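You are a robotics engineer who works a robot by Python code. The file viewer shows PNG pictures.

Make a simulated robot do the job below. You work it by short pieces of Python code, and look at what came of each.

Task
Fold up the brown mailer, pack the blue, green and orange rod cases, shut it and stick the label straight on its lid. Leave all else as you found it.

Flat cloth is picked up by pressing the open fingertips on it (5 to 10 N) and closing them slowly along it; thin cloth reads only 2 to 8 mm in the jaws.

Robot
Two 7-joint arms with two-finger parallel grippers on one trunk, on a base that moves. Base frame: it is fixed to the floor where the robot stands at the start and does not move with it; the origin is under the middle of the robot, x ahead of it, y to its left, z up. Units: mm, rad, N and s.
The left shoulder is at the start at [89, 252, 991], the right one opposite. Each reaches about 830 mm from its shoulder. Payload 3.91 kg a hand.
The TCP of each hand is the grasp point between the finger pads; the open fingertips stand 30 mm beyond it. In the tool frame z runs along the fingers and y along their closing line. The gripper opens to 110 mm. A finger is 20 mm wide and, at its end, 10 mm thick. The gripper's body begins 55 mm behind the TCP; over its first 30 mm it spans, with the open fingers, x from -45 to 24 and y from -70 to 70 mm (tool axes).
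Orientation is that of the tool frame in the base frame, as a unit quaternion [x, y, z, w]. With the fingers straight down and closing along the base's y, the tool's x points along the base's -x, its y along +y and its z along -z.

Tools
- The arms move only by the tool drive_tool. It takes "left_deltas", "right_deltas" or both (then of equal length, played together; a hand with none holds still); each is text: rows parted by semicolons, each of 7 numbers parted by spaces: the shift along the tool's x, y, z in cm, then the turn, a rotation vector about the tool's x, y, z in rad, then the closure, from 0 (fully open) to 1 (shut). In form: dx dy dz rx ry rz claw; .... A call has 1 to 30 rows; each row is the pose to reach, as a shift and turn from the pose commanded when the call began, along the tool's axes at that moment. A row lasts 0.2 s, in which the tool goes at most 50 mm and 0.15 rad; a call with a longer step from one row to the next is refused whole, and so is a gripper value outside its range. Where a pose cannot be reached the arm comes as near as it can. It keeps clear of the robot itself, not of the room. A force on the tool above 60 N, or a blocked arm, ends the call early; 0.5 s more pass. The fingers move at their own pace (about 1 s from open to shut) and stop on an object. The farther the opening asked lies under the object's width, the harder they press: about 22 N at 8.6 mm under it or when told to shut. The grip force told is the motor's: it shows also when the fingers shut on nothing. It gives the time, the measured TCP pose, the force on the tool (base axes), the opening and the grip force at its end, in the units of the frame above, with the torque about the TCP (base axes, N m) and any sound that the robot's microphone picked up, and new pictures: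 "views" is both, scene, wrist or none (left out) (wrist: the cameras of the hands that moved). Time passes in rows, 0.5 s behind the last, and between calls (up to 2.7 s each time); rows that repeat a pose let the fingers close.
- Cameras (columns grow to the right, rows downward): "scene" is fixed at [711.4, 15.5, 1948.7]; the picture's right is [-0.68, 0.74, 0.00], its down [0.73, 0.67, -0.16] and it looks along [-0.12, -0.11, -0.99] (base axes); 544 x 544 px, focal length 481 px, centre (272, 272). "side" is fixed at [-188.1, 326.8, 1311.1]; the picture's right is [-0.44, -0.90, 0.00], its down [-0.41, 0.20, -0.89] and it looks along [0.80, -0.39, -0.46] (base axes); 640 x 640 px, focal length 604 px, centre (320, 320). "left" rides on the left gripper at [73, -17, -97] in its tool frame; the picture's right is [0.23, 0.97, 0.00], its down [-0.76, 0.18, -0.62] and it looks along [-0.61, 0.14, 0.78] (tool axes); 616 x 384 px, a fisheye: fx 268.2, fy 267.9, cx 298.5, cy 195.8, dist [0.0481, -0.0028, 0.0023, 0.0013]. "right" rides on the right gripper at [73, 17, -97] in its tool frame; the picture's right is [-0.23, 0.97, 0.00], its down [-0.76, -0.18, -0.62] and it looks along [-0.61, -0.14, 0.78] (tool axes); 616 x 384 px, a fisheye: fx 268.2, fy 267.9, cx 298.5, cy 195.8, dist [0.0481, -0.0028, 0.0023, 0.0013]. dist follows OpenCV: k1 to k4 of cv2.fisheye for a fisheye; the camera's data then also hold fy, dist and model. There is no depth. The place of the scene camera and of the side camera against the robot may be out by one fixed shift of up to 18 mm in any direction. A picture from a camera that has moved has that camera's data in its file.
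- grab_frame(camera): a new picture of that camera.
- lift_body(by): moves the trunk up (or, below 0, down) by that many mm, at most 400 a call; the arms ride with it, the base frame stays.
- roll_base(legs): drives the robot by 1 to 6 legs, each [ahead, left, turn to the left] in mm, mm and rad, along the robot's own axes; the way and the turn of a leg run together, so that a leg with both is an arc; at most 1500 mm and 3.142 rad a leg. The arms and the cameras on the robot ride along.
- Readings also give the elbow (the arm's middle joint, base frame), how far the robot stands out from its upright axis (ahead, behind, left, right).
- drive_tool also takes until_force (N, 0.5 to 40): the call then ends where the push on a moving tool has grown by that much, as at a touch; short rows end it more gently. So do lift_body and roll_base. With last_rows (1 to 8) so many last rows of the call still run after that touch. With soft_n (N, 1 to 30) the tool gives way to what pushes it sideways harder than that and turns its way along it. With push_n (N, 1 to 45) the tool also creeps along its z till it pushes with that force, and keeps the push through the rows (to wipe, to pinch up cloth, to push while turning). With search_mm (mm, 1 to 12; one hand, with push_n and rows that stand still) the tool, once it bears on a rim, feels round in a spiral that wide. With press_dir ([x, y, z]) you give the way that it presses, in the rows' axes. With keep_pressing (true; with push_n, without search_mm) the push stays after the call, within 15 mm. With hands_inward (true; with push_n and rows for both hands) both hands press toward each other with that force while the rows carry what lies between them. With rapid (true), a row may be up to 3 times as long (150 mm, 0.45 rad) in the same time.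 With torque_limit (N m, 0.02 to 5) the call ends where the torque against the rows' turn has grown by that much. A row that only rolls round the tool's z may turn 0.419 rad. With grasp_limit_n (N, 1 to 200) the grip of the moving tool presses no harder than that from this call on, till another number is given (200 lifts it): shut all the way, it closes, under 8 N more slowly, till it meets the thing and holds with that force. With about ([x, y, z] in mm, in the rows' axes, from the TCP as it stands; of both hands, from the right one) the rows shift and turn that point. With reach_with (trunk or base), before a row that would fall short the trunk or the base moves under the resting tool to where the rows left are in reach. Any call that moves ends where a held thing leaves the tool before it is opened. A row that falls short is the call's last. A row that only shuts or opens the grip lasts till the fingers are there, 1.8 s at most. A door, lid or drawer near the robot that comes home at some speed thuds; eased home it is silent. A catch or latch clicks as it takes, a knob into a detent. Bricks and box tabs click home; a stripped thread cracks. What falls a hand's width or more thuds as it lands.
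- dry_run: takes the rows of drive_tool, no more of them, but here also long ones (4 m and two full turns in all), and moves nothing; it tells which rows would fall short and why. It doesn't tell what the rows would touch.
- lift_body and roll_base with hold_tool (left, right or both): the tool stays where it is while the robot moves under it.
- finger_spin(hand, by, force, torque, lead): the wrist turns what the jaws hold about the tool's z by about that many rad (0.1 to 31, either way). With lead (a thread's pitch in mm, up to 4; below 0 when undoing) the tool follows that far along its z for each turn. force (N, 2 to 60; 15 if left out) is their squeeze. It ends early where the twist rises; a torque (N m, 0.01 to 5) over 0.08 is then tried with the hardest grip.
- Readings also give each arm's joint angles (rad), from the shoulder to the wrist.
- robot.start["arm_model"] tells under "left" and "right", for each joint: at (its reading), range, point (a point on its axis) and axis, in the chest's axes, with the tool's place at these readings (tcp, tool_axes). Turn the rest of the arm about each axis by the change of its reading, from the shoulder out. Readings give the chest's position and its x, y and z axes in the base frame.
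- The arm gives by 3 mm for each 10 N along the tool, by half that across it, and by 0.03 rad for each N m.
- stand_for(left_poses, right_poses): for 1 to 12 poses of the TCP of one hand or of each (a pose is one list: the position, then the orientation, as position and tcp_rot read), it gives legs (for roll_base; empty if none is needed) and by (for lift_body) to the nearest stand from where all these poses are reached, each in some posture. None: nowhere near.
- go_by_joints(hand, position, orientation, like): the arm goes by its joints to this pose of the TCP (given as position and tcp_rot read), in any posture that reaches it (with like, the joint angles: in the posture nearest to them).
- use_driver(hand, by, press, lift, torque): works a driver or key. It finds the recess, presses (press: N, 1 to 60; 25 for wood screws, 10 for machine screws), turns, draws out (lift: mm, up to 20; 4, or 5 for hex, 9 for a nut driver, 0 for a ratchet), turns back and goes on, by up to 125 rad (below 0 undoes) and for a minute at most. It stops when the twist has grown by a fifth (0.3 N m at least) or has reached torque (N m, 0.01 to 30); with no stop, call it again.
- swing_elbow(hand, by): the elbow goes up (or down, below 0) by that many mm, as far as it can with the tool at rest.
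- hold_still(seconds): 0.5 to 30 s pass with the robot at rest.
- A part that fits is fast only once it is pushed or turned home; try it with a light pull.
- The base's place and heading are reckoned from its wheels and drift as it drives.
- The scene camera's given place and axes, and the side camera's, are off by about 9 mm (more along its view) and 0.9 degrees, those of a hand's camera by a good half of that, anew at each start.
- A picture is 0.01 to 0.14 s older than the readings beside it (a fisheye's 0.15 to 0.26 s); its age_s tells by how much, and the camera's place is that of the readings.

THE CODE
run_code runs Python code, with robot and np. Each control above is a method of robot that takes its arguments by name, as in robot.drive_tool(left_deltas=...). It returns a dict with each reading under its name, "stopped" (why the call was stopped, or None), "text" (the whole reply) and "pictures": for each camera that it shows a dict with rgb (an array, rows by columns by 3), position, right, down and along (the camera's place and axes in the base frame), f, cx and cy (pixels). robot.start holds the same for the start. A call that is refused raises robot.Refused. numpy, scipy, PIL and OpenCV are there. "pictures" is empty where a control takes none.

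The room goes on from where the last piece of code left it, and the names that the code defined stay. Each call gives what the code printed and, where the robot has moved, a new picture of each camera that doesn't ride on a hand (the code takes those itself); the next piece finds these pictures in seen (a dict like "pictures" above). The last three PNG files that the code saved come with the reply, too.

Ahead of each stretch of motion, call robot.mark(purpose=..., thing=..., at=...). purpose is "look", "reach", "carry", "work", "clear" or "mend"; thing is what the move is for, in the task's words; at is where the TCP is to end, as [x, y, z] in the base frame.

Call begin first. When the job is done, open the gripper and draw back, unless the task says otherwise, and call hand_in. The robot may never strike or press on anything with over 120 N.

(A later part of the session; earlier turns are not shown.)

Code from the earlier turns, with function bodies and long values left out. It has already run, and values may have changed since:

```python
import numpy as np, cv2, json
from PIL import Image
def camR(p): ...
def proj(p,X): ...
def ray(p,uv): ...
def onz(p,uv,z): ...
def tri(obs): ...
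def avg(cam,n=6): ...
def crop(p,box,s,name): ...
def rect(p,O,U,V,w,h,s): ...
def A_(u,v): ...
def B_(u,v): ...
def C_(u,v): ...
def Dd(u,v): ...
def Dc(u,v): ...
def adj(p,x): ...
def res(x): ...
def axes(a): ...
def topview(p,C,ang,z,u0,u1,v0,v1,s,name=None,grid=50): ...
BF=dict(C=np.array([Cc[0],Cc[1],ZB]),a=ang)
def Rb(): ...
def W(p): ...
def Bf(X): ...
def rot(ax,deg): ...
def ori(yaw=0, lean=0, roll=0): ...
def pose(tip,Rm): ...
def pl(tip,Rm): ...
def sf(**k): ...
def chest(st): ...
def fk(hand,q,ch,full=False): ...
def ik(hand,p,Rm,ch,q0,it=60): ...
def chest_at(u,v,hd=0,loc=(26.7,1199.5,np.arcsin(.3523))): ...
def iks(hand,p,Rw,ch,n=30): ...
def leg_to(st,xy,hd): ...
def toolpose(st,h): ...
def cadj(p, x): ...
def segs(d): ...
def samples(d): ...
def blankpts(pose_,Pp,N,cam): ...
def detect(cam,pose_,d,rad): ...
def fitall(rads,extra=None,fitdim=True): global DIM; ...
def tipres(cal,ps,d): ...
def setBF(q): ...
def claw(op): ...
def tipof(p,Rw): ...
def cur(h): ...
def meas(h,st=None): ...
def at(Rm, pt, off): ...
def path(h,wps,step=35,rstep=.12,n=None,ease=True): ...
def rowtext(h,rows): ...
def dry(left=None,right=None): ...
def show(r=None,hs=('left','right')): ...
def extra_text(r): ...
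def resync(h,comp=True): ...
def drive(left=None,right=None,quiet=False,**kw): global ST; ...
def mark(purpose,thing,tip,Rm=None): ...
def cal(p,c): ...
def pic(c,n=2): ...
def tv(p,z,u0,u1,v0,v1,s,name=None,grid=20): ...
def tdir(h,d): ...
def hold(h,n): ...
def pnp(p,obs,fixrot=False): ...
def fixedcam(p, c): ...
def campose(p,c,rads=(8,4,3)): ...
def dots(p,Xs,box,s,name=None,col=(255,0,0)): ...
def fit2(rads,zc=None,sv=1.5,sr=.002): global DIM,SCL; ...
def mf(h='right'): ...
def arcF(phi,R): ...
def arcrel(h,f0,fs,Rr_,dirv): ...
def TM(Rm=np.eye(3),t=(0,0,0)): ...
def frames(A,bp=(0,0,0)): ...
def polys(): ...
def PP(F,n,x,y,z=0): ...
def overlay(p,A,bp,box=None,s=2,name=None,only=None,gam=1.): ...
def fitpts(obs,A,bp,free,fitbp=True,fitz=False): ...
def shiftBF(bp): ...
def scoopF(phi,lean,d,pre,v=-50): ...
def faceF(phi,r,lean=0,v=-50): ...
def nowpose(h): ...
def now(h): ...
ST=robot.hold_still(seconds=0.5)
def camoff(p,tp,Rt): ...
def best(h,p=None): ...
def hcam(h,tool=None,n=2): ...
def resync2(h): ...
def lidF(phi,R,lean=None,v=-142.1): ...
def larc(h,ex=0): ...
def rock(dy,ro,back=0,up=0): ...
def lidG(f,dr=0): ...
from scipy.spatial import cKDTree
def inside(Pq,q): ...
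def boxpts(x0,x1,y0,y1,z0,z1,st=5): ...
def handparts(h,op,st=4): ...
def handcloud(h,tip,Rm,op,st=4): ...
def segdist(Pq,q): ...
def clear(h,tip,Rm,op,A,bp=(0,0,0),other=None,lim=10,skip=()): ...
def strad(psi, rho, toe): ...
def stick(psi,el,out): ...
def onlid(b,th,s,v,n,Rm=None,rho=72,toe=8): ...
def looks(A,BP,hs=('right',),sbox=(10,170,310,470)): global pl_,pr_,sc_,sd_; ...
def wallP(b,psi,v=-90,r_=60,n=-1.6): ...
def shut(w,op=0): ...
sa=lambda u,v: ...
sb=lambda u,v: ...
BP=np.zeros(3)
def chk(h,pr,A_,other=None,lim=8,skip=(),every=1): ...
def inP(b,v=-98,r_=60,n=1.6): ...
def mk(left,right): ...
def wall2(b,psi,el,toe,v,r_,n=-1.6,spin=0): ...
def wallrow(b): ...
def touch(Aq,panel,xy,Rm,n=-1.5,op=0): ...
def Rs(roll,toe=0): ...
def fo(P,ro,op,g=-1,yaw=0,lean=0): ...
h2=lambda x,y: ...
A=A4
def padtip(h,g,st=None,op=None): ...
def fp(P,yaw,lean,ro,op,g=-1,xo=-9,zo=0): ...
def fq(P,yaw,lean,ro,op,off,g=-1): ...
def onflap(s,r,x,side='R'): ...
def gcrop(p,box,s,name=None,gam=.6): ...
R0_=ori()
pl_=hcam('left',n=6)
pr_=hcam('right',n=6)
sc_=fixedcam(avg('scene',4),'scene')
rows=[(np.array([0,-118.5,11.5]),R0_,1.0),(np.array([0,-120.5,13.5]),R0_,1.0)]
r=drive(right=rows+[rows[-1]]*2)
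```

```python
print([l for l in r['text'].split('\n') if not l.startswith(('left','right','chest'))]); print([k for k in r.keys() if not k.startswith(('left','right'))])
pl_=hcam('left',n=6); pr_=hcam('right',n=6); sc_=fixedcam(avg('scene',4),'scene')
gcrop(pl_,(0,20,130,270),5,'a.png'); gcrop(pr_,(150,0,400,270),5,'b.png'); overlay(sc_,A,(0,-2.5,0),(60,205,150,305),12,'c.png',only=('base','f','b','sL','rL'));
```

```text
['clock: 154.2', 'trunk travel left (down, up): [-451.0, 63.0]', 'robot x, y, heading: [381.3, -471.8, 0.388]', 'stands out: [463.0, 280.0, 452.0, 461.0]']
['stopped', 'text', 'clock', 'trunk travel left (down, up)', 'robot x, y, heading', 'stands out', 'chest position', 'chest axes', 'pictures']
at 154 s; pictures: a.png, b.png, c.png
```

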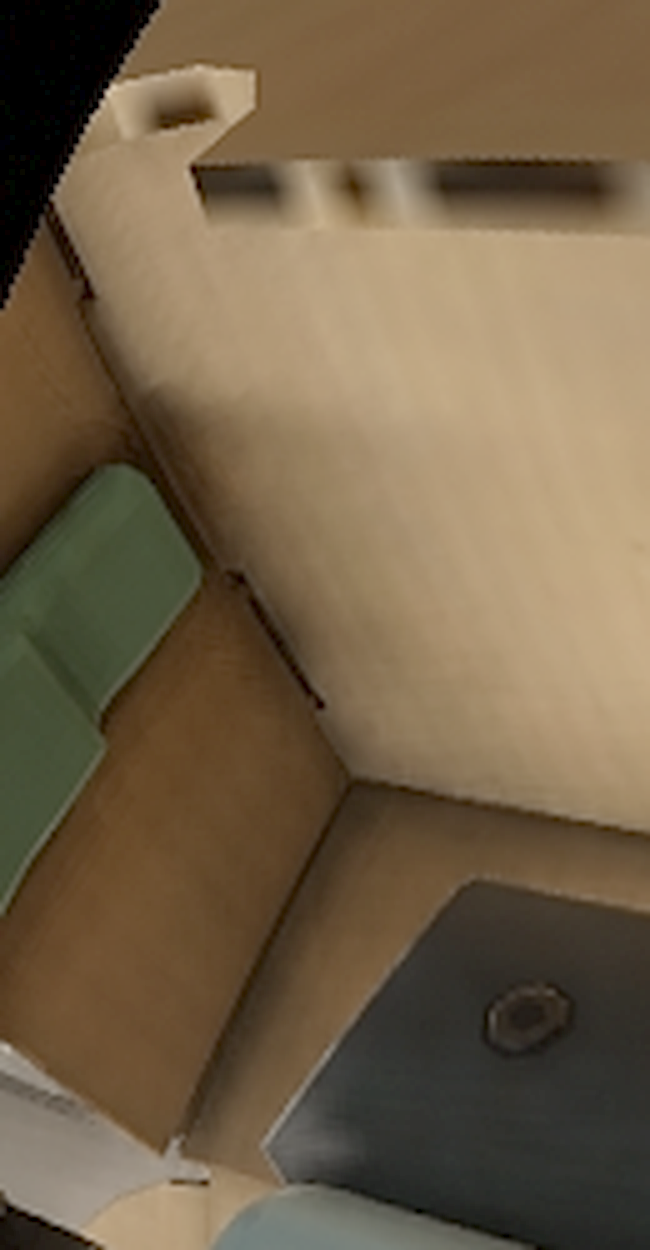

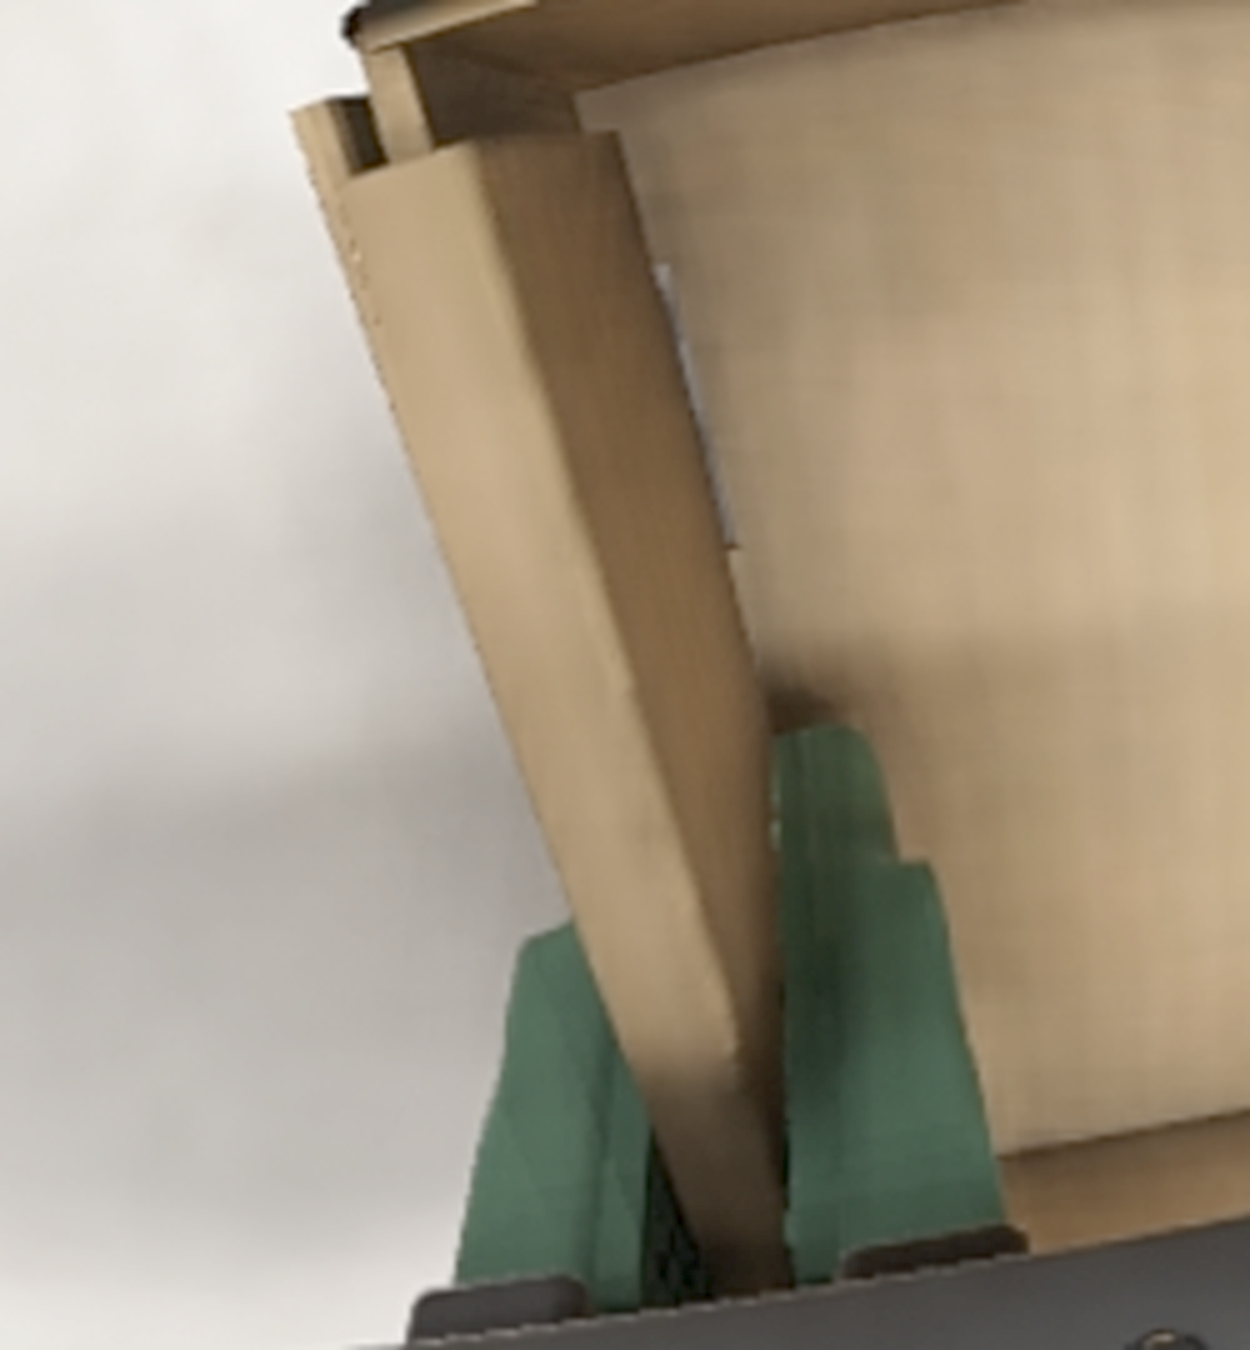

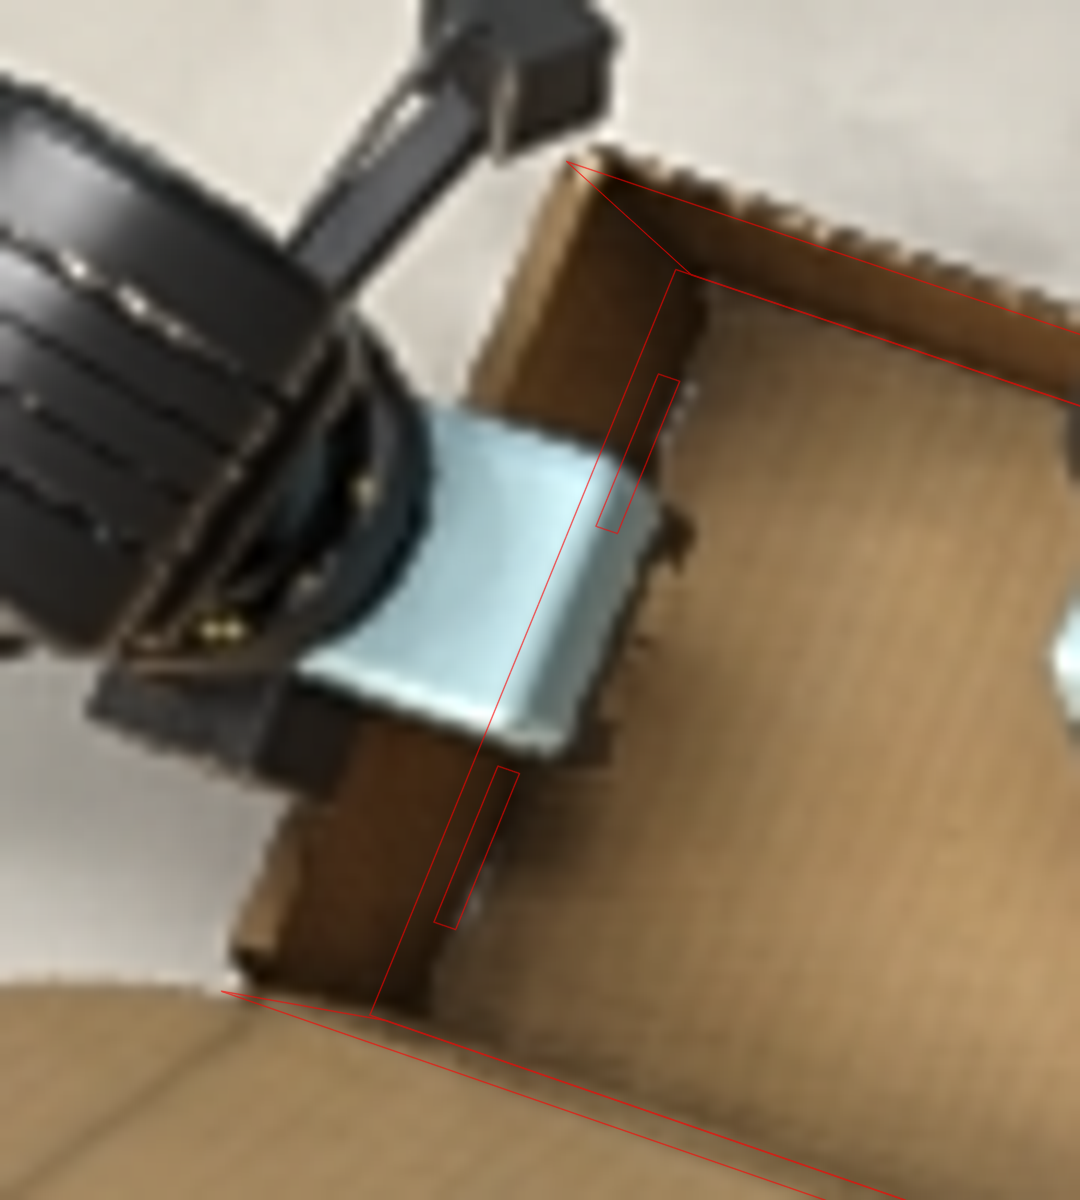

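```python
rows=[(np.array([0,-119,10.5]),R0_,claw(4)),(np.array([0,-117.5,8.5]),R0_,claw(8)),(np.array([0,-116.8,8.]),R0_,claw(11.5))]
mark('work','mailer right inner wall',rows[-1][0],R0_)
r=drive(right=rows+[rows[-1]]*1); mf('right')
print([l for l in r['text'].split('\n') if not l.startswith(('left','right','chest'))])
pl_=hcam('left',n=6); pr_=hcam('right',n=6)
gcrop(pl_,(0,20,130,270),5,'a.png'); gcrop(pr_,(150,0,400,270),5,'b.png');
```

```text
>> right joints allow a turn about the tool's z of: [1.92, -4.363] | heard: click, click
L tip [-0.4 70.2  4.2] cmd [-0.4 69.1 -6.6] dR [ 0.  -0.8  1.2] F [ 3.2 -0.  36.2] T [ 0.2  -0.02  0.27] op 70.0 g 0.1 q [ 1.76  0.5  -1.78  2.13  1.   -1.44  1.73]
R tip [   1.1 -118.3    6.7] cmd [   0.  -116.8    8. ] dR [ 0.   0.  -0.2] F [0.6 0.4 0.4] T [-0.    0.02  0.03] op 12.0 g 0.2 q [ 1.7   0.55 -1.63  1.93  1.33 -1.48  1.35]
['clock: 155.0', 'trunk travel left (down, up): [-451.0, 63.0]', 'robot x, y, heading: [381.4, -471.9, 0.388]', 'stands out: [463.0, 280.0, 452.0, 460.0]', 'heard: click, click']
at 155 s; pictures: scene, side, a.png, b.png
```

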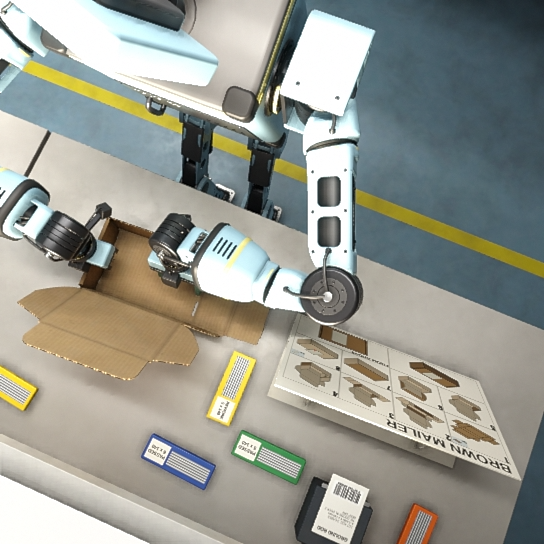

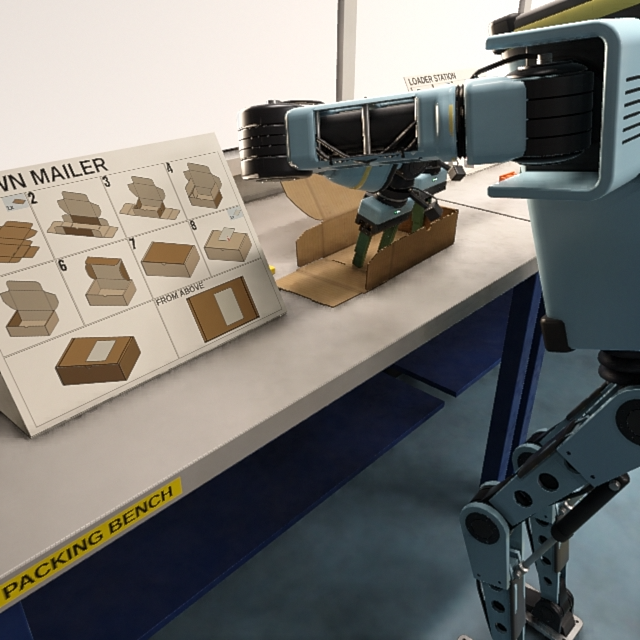

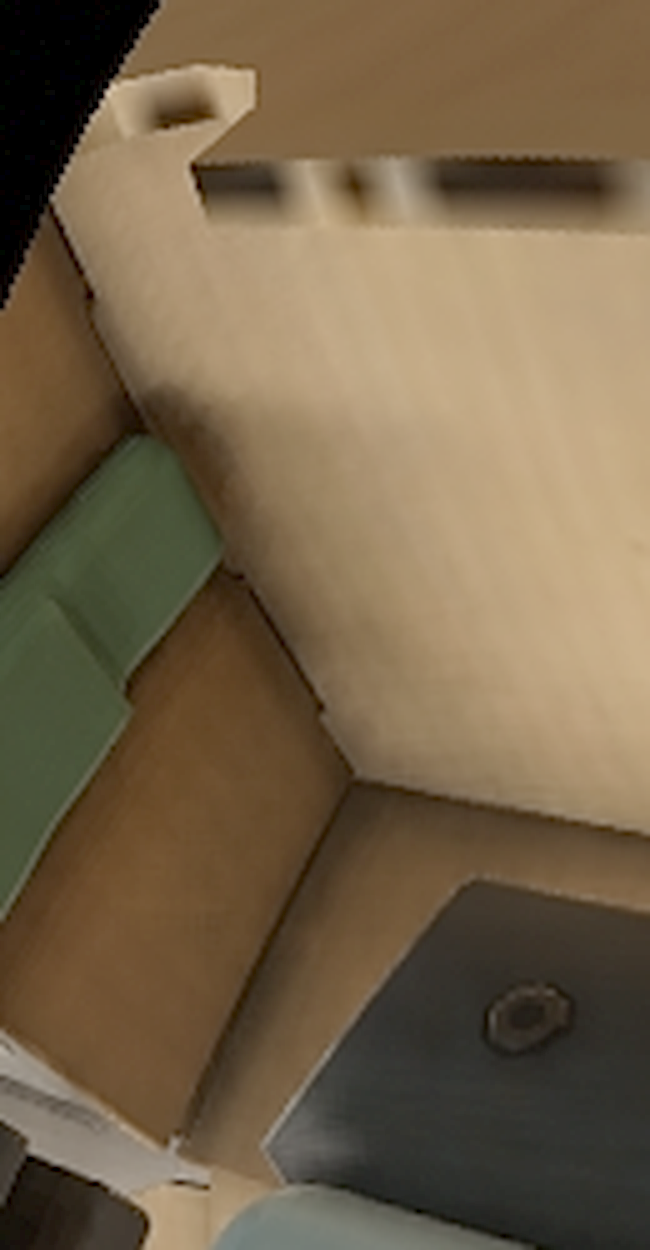

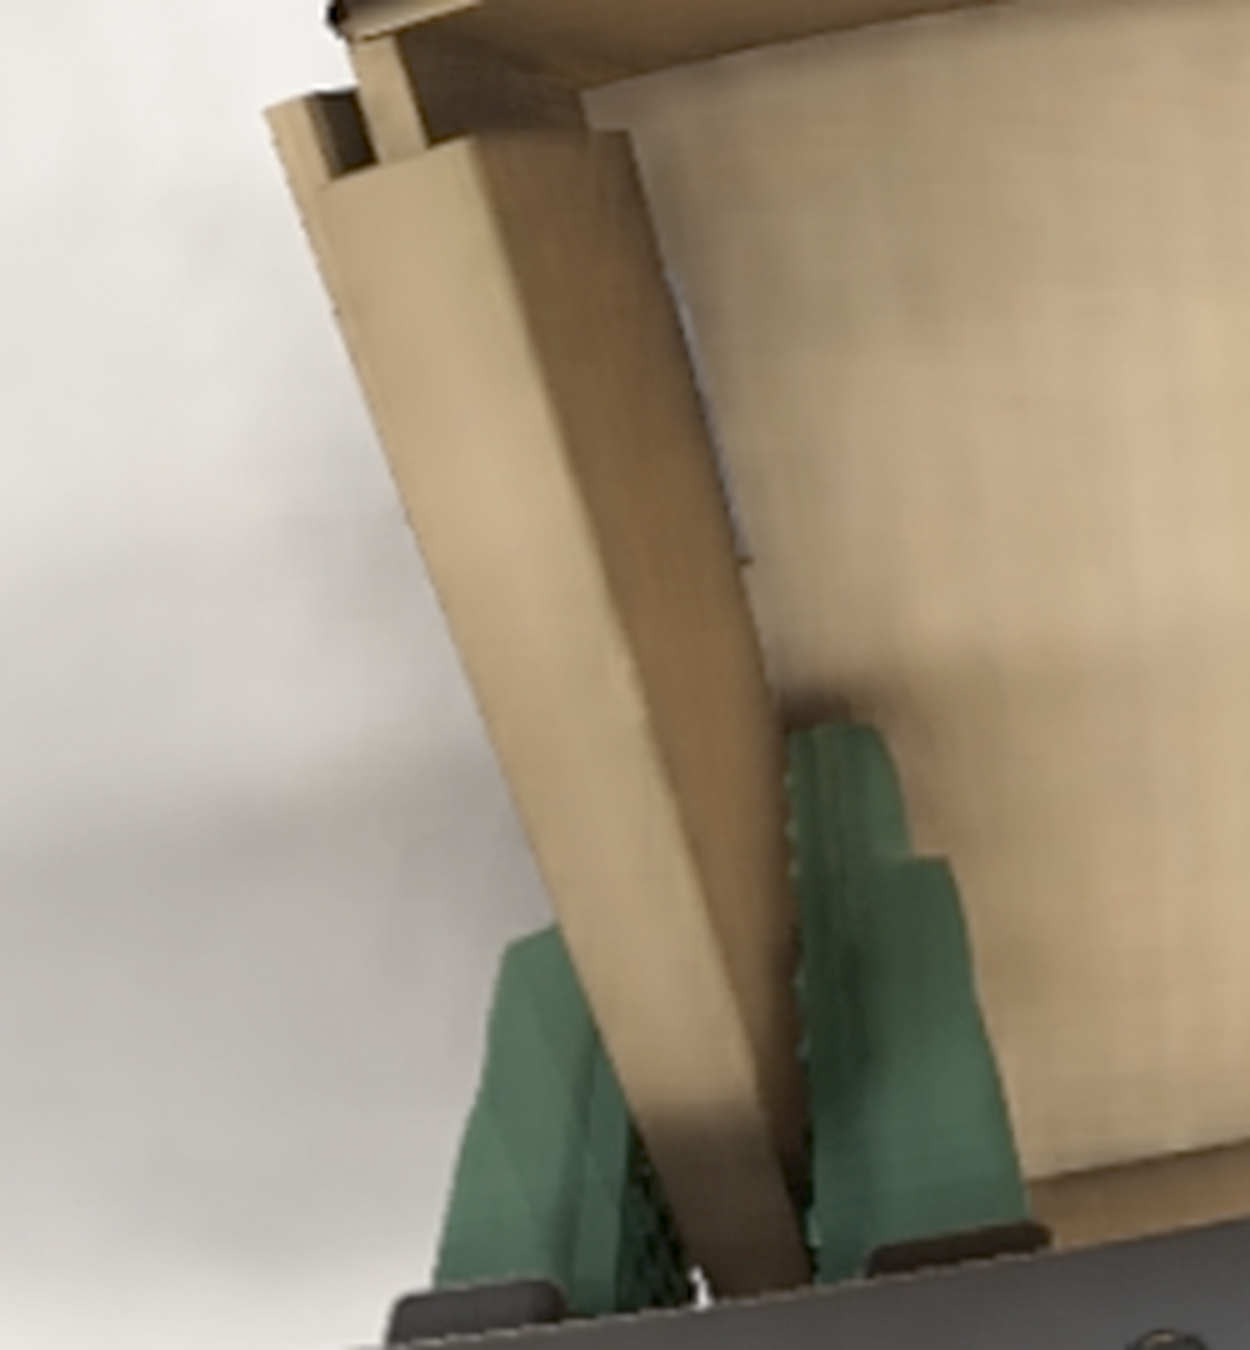

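```python
print(np.degrees(BF['a']), Bf([*ST['robot x, y, heading'][:2],861]).round())
A.update(sR=89,rR=181,efR=90,ebR=90,b=86,f=88.5)
dA=np.degrees(0.388-BF['a']); print('turn',dA)
# box pose after the slide, in the present blank frame
newbp=np.array([-8,-180,dA]); Rn=rot('z',dA); inbox=lambda p:Rn@np.asarray(p,float)+[newbp[0],newbp[1],0]
tR0,RR0=cur('right'); tL0,RL0=cur('left')
n=12; rowsR=[(tR0,RR0,claw(4)),(tR0,RR0,1.0),(tR0,RR0,1.0)]
x=np.arange(1,n-2)/(n-3); x=x-np.sin(2*np.pi*x)/(2*np.pi)*.8
for s in x: rowsR.append((tR0+(inbox(tR0)-tR0)*s,rot('z',dA*s)@RR0,1.0))
RLs=lambda ro,toe:rot('z',-toe)@ori(0,0,-ro)
rowsL=path('left',[((-2,72,22),ori(0,12,-3),70),((5,72,42),ori(0,6,-18),40),(inbox((45,232,48)),Rn@RLs(45,6),0)],n=n)
for i in range(n):
    s=0 if i<3 else x[i-3]; bp_=newbp*s
    print(i,rowsL[i][0].round(),clear('left',rowsL[i][0],rowsL[i][1],110*(1-rowsL[i][2]),A,bp_,handcloud('right',*rowsR[i][:2],9),10))
dry(left=rowsL,right=rowsR)
```

```text
24.94489101143712 [-408.    5.    0.]
turn -2.714128560361179
0 [-2. 71. 14.] {'fin+/base': 8.4, 'fin+/sL': 9.2}
1 [-2. 72. 25.] {}
2 [-1. 72. 32.] {}
3 [ 1. 72. 38.] {}
4 [ 4. 72. 42.] {}
5 [ 8. 71. 43.] {}
6 [13. 69. 45.] {}
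7 [20. 66. 46.] {}
8 [27. 62. 47.] {}
9 [34. 58. 48.] {}
10 [41. 54. 48.] {}
11 [48. 50. 48.] {}
every row is in reach
at 155 s; pictures: scene, side
```

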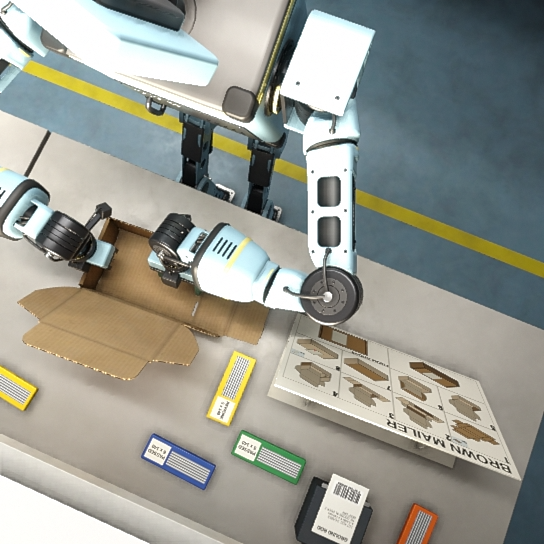

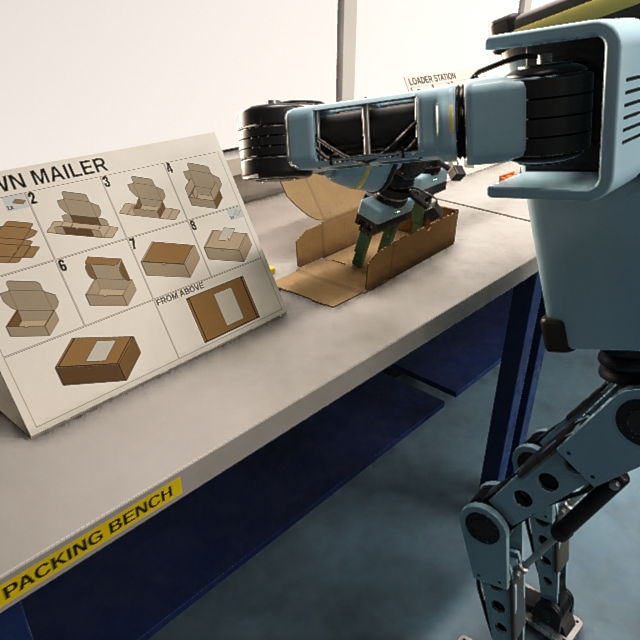

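```python
sc_=fixedcam(avg('scene',3),'scene'); sd_=fixedcam(avg('side',3),'side')
TRb,e=tri([(sc_,(268,390)),(sd_,(216,133))]); print('top right',Bf(TRb).round(),e)
BRb=onz(sd_,(287,316),860); BLb=onz(sd_,(30,438),860); TLb=onz(sc_,(520,478),TRb[2]); print(Bf(BRb).round(),Bf(BLb).round(),Bf(TLb).round())
KRb=onz(sc_,(268,396),860); KLb=onz(sc_,(453,467),860); print(Bf(KRb).round(),Bf(KLb).round())
def quadpts(a,b,c,d,n=45,m=30):
    s=np.linspace(0,1,n)[:,None,None]; t=np.linspace(0,1,m)[None,:,None]
    return ((a*(1-s)+b*s)*(1-t)+(d*(1-s)+c*s)*t).reshape(-1,3)
BOARD=np.r_[quadpts(BRb,BLb,TLb,TRb),quadpts(KRb,KLb,(TLb*.7+BLb*.3),(TRb*.7+BRb*.3))]; BT=cKDTree(BOARD)
def armpts(h,q,ch):
    t,Rt,pp,ax=fk(h,q,ch,True); el=pp[3]; wr=t-190*Rt[:,2]
    return pp[1],el,wr
def boardclear(h,rows,q0=None,ch=None):
    q=np.array(ST[h+'_joint angles'] if q0 is None else q0); ch=ch or chest(ST); out=[]
    for t,Rm,c in rows:
        q,e1,e2=ik(h,*pose(t,Rm),ch,q,it=15); sh,el,wr=armpts(h,q,ch)
        dfa=BT.query(np.linspace(el,wr,12))[0].min()-62; dua=BT.query(np.linspace(sh,el,12))[0].min()-62
        hc=np.concatenate(list(handcloud(h,np.asarray(t,float),Rm,110*(1-min(c,1)),8).values()))@Rb().T+BF['C']
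        out.append((round(dua),round(dfa),round(BT.query(hc)[0].min()),Bf(el).round().tolist(),round(e1)))
    return out
print(Bf(ST['left_elbow']).round(),Bf(armpts('left',ST['left_joint angles'],chest(ST))[1]).round())
for o in boardclear('left',rowsL[::2]+[(inbox((88,170,38)),Rn@RLs(48,10),1),(inbox((28,98,38)),Rn@RLs(45,0),1),(inbox((-90,170,38)),Rn@RLs(45,-10),1),(inbox((0,220,5)),Rn@RLs(2,0),0),(inbox((0,215,55)),Rn@RLs(50,0),0),(inbox((0,190,70)),Rn@RLs(60,0),0),(inbox((0,120,85)),Rn@RLs(85,0),.5)]): print(o)
```

```text
top right [137. 319. 258.] [array([-1. , -1.8]), array([-2.1, -0.1])]
[-29. 340.  -1.] [ -6. 752.  -1.] [138. 748. 258.]
[168. 330.  -1.] [180. 749.  -1.]
[-41. 372. 272.] [-47. 375. 276.]
(108, 102, 196, [-49.0, 383.0, 280.0], 0)
(120, 107, 185, [-60.0, 409.0, 285.0], 0)
(133, 104, 164, [-78.0, 438.0, 281.0], 0)
(143, 87, 127, [-95.0, 458.0, 273.0], 0)
(144, 63, 93, [-102.0, 464.0, 262.0], 0)
(138, 38, 69, [-103.0, 460.0, 249.0], 0)
(91, 24, 119, [-66.0, 385.0, 223.0], 0)
(89, 69, 198, [-50.0, 365.0, 245.0], 0)
(131, 121, 190, [-104.0, 454.0, 233.0], 0)
(114, 103, 220, [-30.0, 338.0, 323.0], 0)
(156, 60, 82, [-112.0, 477.0, 268.0], 0)
(148, 54, 81, [-117.0, 474.0, 244.0], 0)
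(113, 45, 113, [-147.0, 424.0, 132.0], 0)
at 155 s; pictures: none, as the robot has not moved
```

```python
mark('carry','brown mailer',*rowsR[-1][:2])
drive(left=rowsL,right=rowsR)
shiftBF(newbp); resync2('left'); show()
```

```text
>> left joints allow a turn about the tool's z of: [3.665, -2.967] | right joints allow a turn about the tool's z of: [1.92, -4.014]
L tip [46.4 54.6 42.1] cmd [47.9 49.6 48. ] dR [0.1 0.1 0.5] F [ 0.8 -0.  -0.4] T [-0.01  0.    0.02] op 0.3 g 17.3 q [ 1.52  0.79 -1.44  1.81  1.84 -0.9   0.69]
R tip [ -13.8 -296.9    7.3] cmd [ -13.5 -296.7    8. ] dR [0.2 0.2 0.1] F [-0.1  0.8 -0.9] T [-0.02 -0.02 -0.05] op 9.1 g 22.1 q [ 1.7   1.05 -1.64  2.06  1.35 -1.39  1.02]
L tip [ 43.2 236.9  42.1] cmd [ 42.8 236.6  42.4] dR [0. 0. 0.] F [ 0.8  0.  -0.4] T [-0.01  0.    0.02] op 0.3 g 17.3 q [ 1.52  0.79 -1.44  1.81  1.84 -0.9   0.69]
R tip [  -0.2 -117.     7.3] cmd [   0.  -116.8    8. ] dR [0.2 0.2 0.1] F [-0.1  0.8 -0.9] T [-0.02 -0.02 -0.05] op 9.1 g 22.1 q [ 1.7   1.05 -1.64  2.06  1.35 -1.39  1.02]
at 158 s; pictures: scene, side
```

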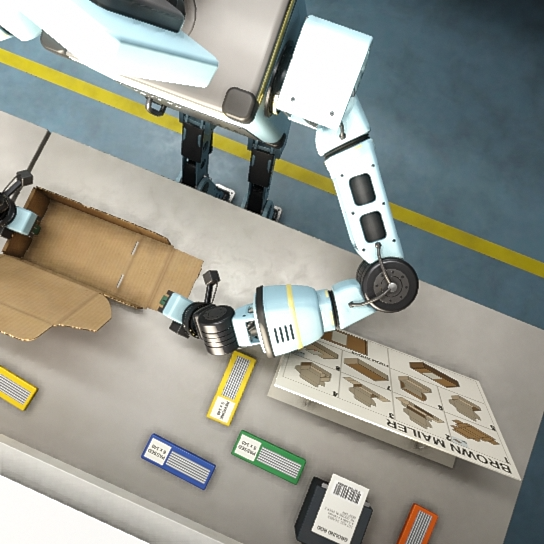

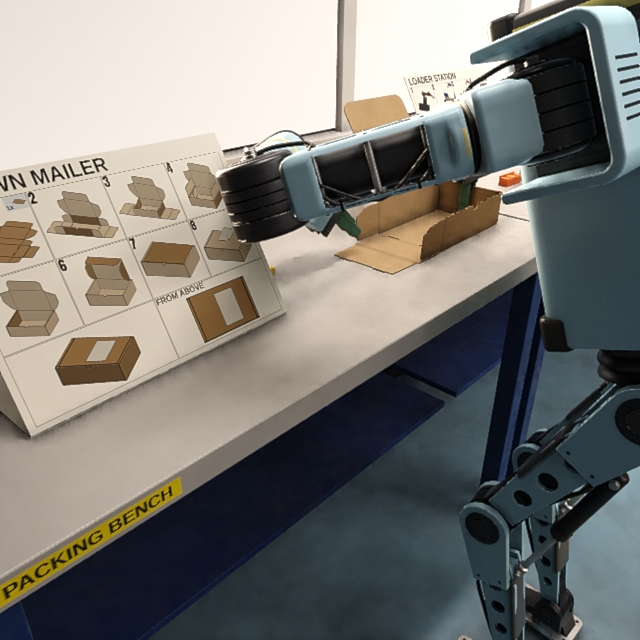

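```python
def looks(A,BP,hs=('right',),sbox=(0,150,260,410),dbox=(330,90,560,310)):
    global pr_,pl_,sc_,sd_,sa,sb
    sc_=fixedcam(avg('scene',2),'scene'); sd_=fixedcam(avg('side',2),'side')
    overlay(sc_,A,BP,sbox,4,'a.png'); overlay(sd_,A,BP,dbox,4,'b.png'); ims=[]
    sa=lambda x,y:np.array([sbox[0]+x/4,sbox[1]+y/4]); sb=lambda x,y:np.array([dbox[0]+x/4,dbox[1]+y/4])
    if 'right' in hs: pr_=hcam('right'); ims.append(overlay(pr_,A,BP,gam=.8))
    if 'left' in hs: pl_=hcam('left'); ims.append(overlay(pl_,A,BP,gam=.8))
    if ims: Image.fromarray(np.vstack(ims)).save('c.png')
looks(A,BP,('right','left'))
```

```text
at 158 s; pictures: a.png, b.png, c.png
```

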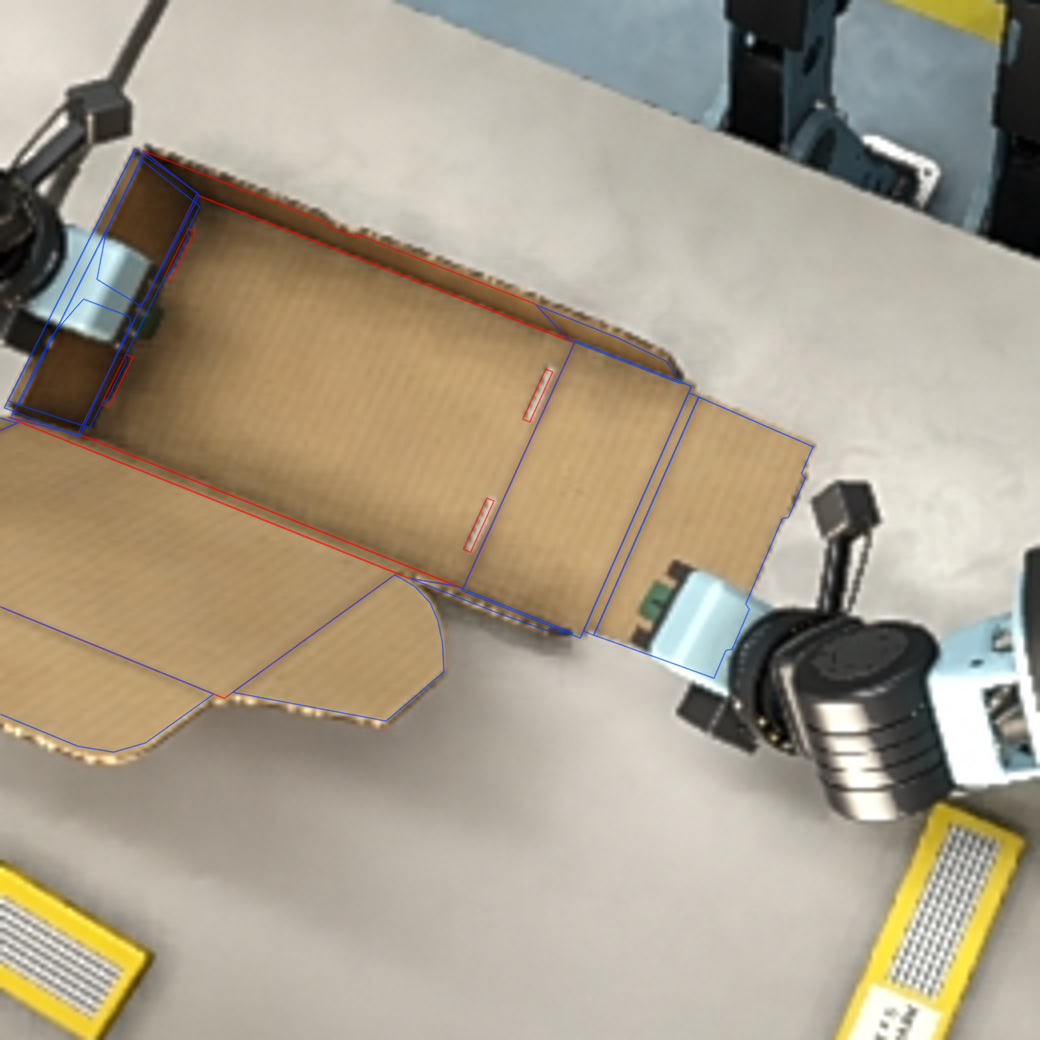

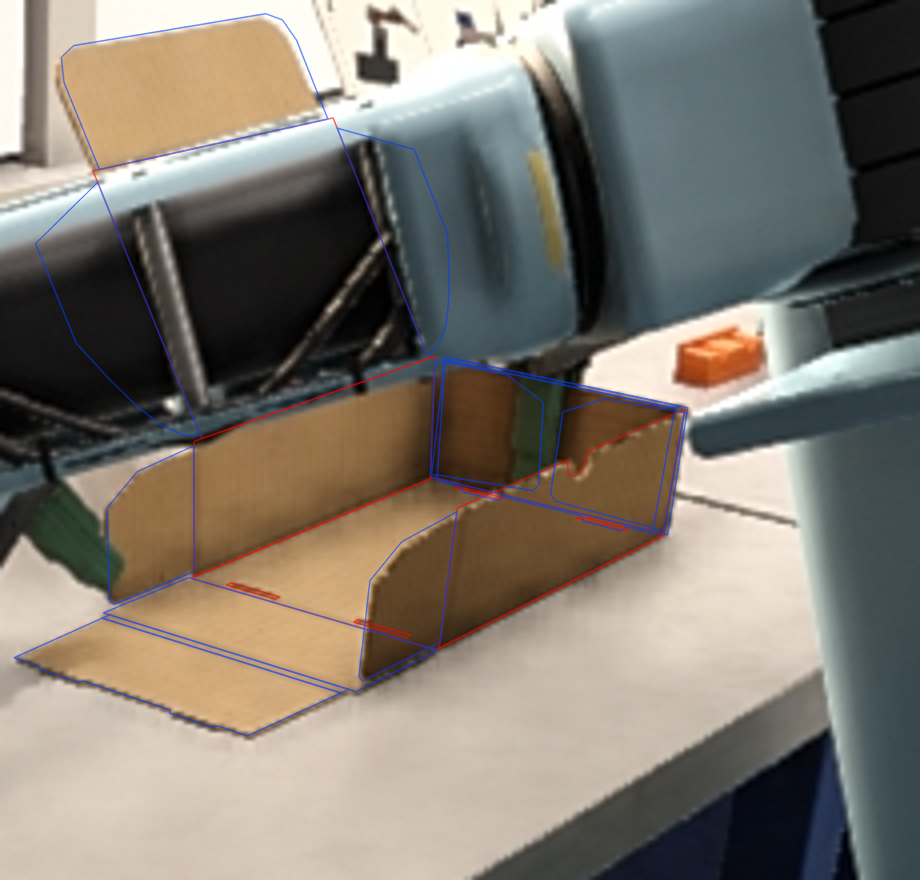

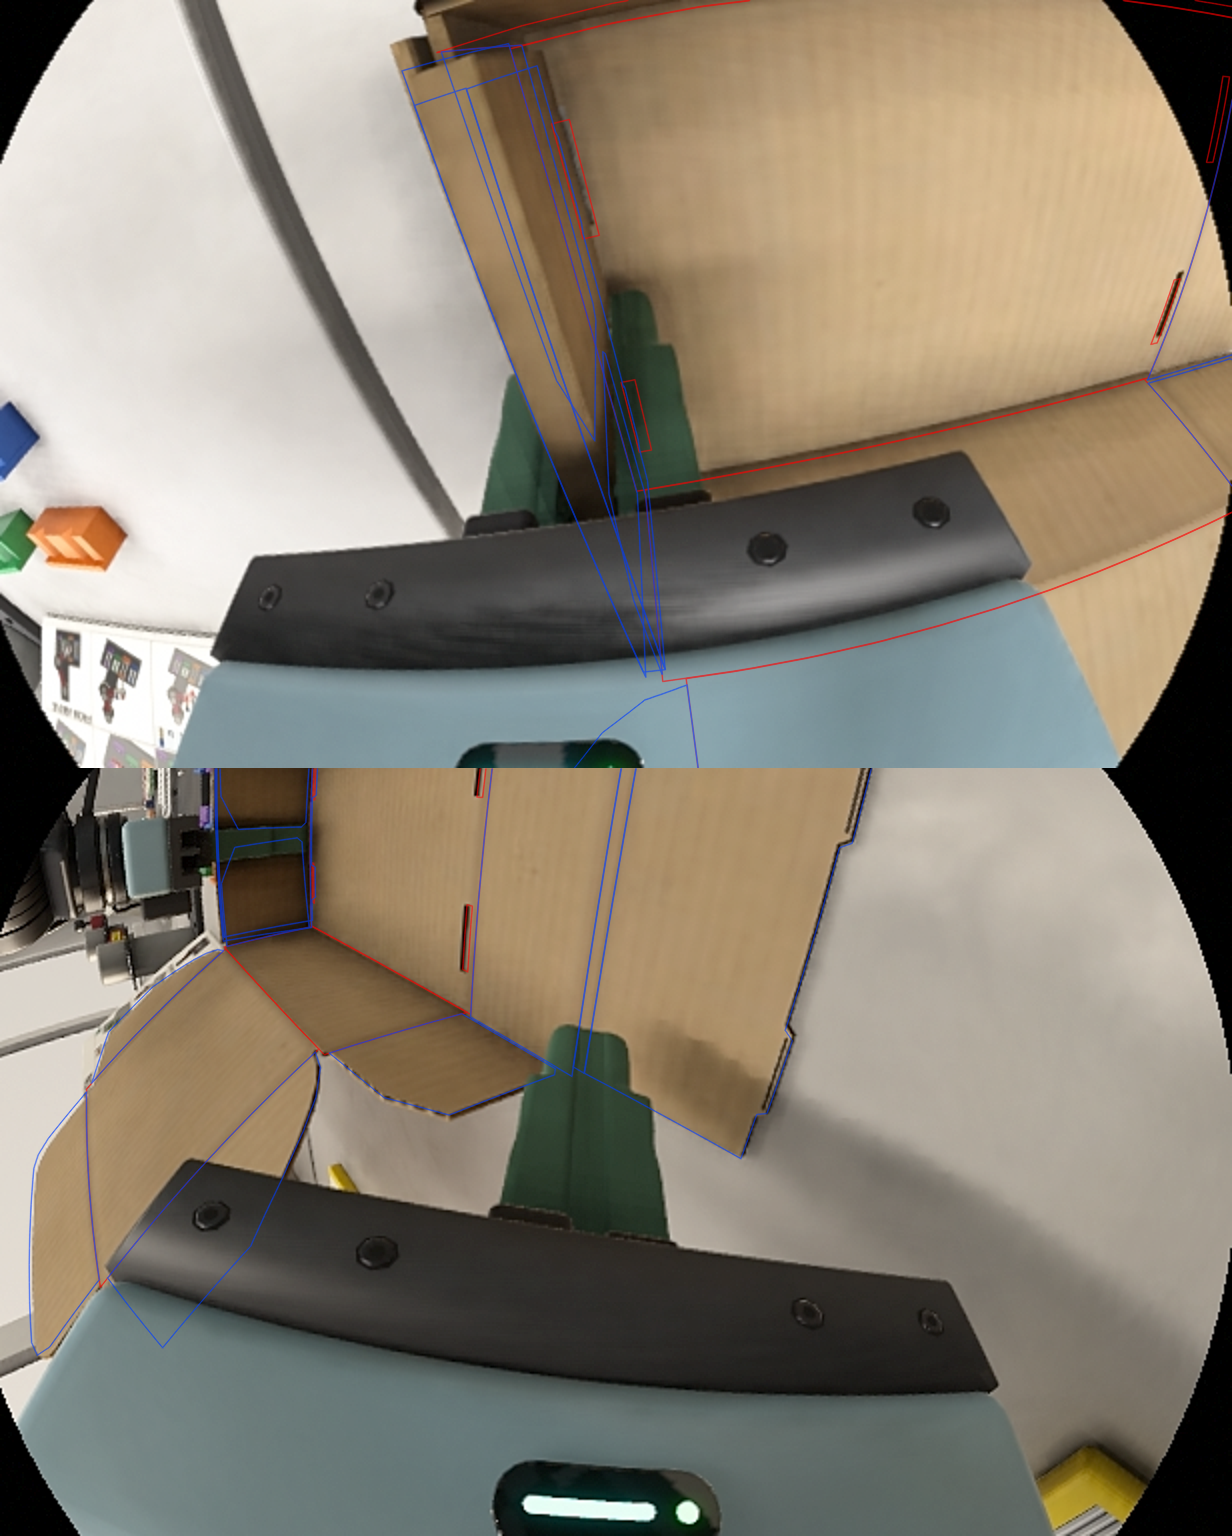

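```python
RC=handcloud('right',*meas('right'),9)
W_eb=[((86,214,41),RLs(45,8),0),(touch(A,'ebL',(56,-38),RLs(46,9),n=-6),RLs(46,9),0)]
for e,ro,toe in [(8,46,9),(32,46,10),(60,46,10),(90,46,8),(110,46,4),(127,45,0)]:
    Aq=dict(A,b=87,ebL=e); Rm=RLs(ro,toe); t=touch(Aq,'ebL',(52,-38),Rm); W_eb.append((t,Rm,0))
    print(e,t.round(1),clear('left',t,Rm,0,Aq,BP,RC,10))
rowsL=path('left',W_eb,step=17); rowsL+= [rowsL[-1]]
chk('left',rowsL[:7],A,RC,10)
tR0,RR0=cur('right'); rowsR=[(tR0-[0,0,min(9,3*(i+1))],RR0,1.0) for i in range(len(rowsL))]
print(len(rowsL),[o[:3] for o in boardclear('left',rowsL[::2])]); dry(left=rowsL,right=rowsR)
```

```text
8 [ 84.3 170.4  37.9] {'fin+/ebL': 2.5, 'fin-/ebL': 0.1}
32 [ 62.4 168.5  39.1] {'fin+/ebL': 5.1, 'fin-/ebL': 0.1}
60 [ 39.  153.1  40.3] {'fin+/ebL': 6.8, 'fin-/ebL': 0.1}
90 [ 26.3 126.8  41. ] {'fin+/ebL': 7.0, 'fin-/ebL': 0.1}
110 [ 25.4 110.3  41. ] {'fin+/ebL': 6.3, 'fin-/ebL': 0.1}
127 [28.9 96.  40.8] {'fin+/ebL': 5.5, 'fin-/ebL': 0.1}
5 [ 93. 192.  39.] {'fin+/ebL': 4.7, 'fin-/ebL': 1.4}
6 [ 96. 177.  37.] {'fin+/ebL': 5.8, 'fin-/ebL': 4.2}
18 [(127, 19, 59), (115, 12, 68), (103, 14, 86), (90, 22, 117), (93, 30, 121), (96, 41, 131), (93, 52, 153), (88, 60, 176), (84, 66, 199)]
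every row is in reach
at 158 s; pictures: scene, side
```

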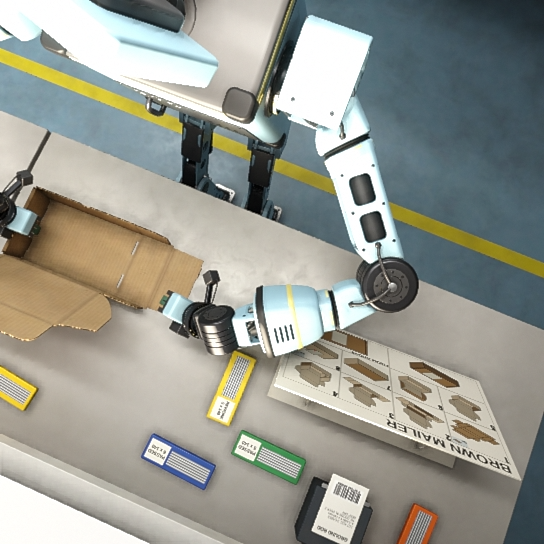

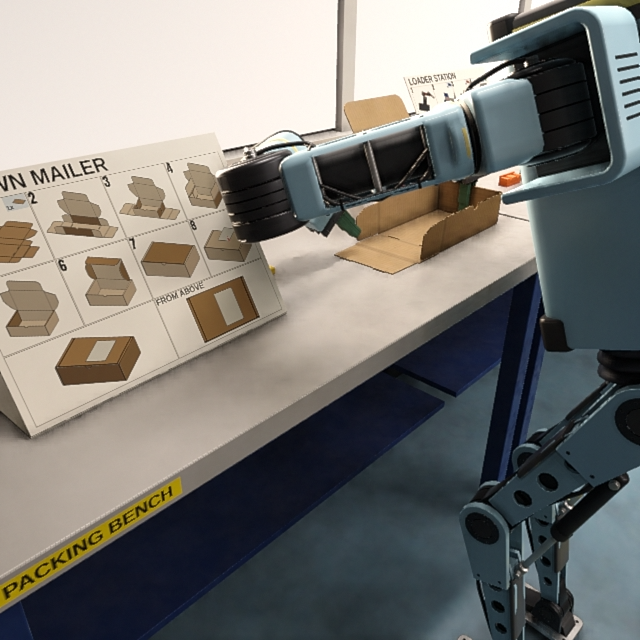

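```python
W_eb=[((76,214,41),RLs(44,0),0),((97,203,39),RLs(44,-3),0),((98,178,38),RLs(44,-3),0)]
for e,ro,toe in [(10,44,-2),(32,45,0),(60,45,2),(90,45,2),(110,45,1),(127,45,0)]:
    Aq=dict(A,b=87,ebL=e); Rm=RLs(ro,toe); t=touch(Aq,'ebL',(52,-38),Rm); W_eb.append((t,Rm,0))
    print(e,t.round(1),clear('left',t,Rm,0,Aq,BP,RC,10))
rowsL=path('left',W_eb,step=18); rowsL+= [rowsL[-1]]
chk('left',rowsL[:7],A,RC,10)
rowsR=[(tR0-[0,0,min(9,3*(i+1))],RR0,1.0) for i in range(len(rowsL))]
bc=[o[1] for o in boardclear('left',rowsL)]; print(len(rowsL),bc); dry(left=rowsL,right=rowsR)
if min(bc)>=22:
    mark('work','mailer left back ear',*W_eb[-1][:2])
    drive(left=rowsL,right=rowsR)
    looks(dict(A,ebL=125),BP,('left',))
```

```text
10 [ 81.7 170.4  38.1] {'fin+/ebL': 1.5, 'fin-/ebL': 0.1}
32 [ 62.6 168.5  39.1] {'fin+/ebL': 4.2, 'fin-/ebL': 0.1}
60 [ 39.5 153.9  40.3] {'fin+/ebL': 6.5, 'fin-/ebL': 0.1}
90 [ 26.3 125.9  41. ] {'fin+/ebL': 7.2, 'fin-/ebL': 0.1}
110 [ 25.4 110.1  41. ] {'fin+/ebL': 6.6, 'fin-/ebL': 0.1}
127 [28.9 96.  40.8] {'fin+/ebL': 5.5, 'fin-/ebL': 0.1}
4 [ 96. 205.  39.] {'fin-/ebL': 9.5}
5 [ 98. 191.  38.] {'fin+/ebL': 7.5, 'fin-/ebL': 6.6}
6 [ 97. 177.  38.] {'fin+/ebL': 4.7, 'fin-/ebL': 4.5}
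17 [25, 26, 26, 25, 24, 28, 34, 40, 44, 48, 53, 59, 61, 63, 65, 65, 65]
every row is in reach
  >> left joints allow a turn about the tool's z of: [4.189, -1.745] | right joints allow a turn about the tool's z of: [1.92, -4.014]
L tip [28.  95.8 41.3] cmd [28.9 96.  40.8] dR [ 0.1  0.1 -0.3] F [-0.3  1.5  0.6] T [ 0.01 -0.02  0.01] op 0.3 g 17.0 q [ 1.6   0.46 -1.57  1.78  1.5  -0.74  1.21]
R tip [  -0.2 -114.9    6.4] cmd [   0.  -116.8   -1. ] dR [-0.  -0.1  0.6] F [-3.2 -0.7 17. ] T [-0.03 -0.1   0.17] op 9.1 g 21.6 q [ 1.7   1.05 -1.64  2.06  1.35 -1.39  1.02]
at 162 s; pictures: scene, side, a.png, b.png, c.png
```

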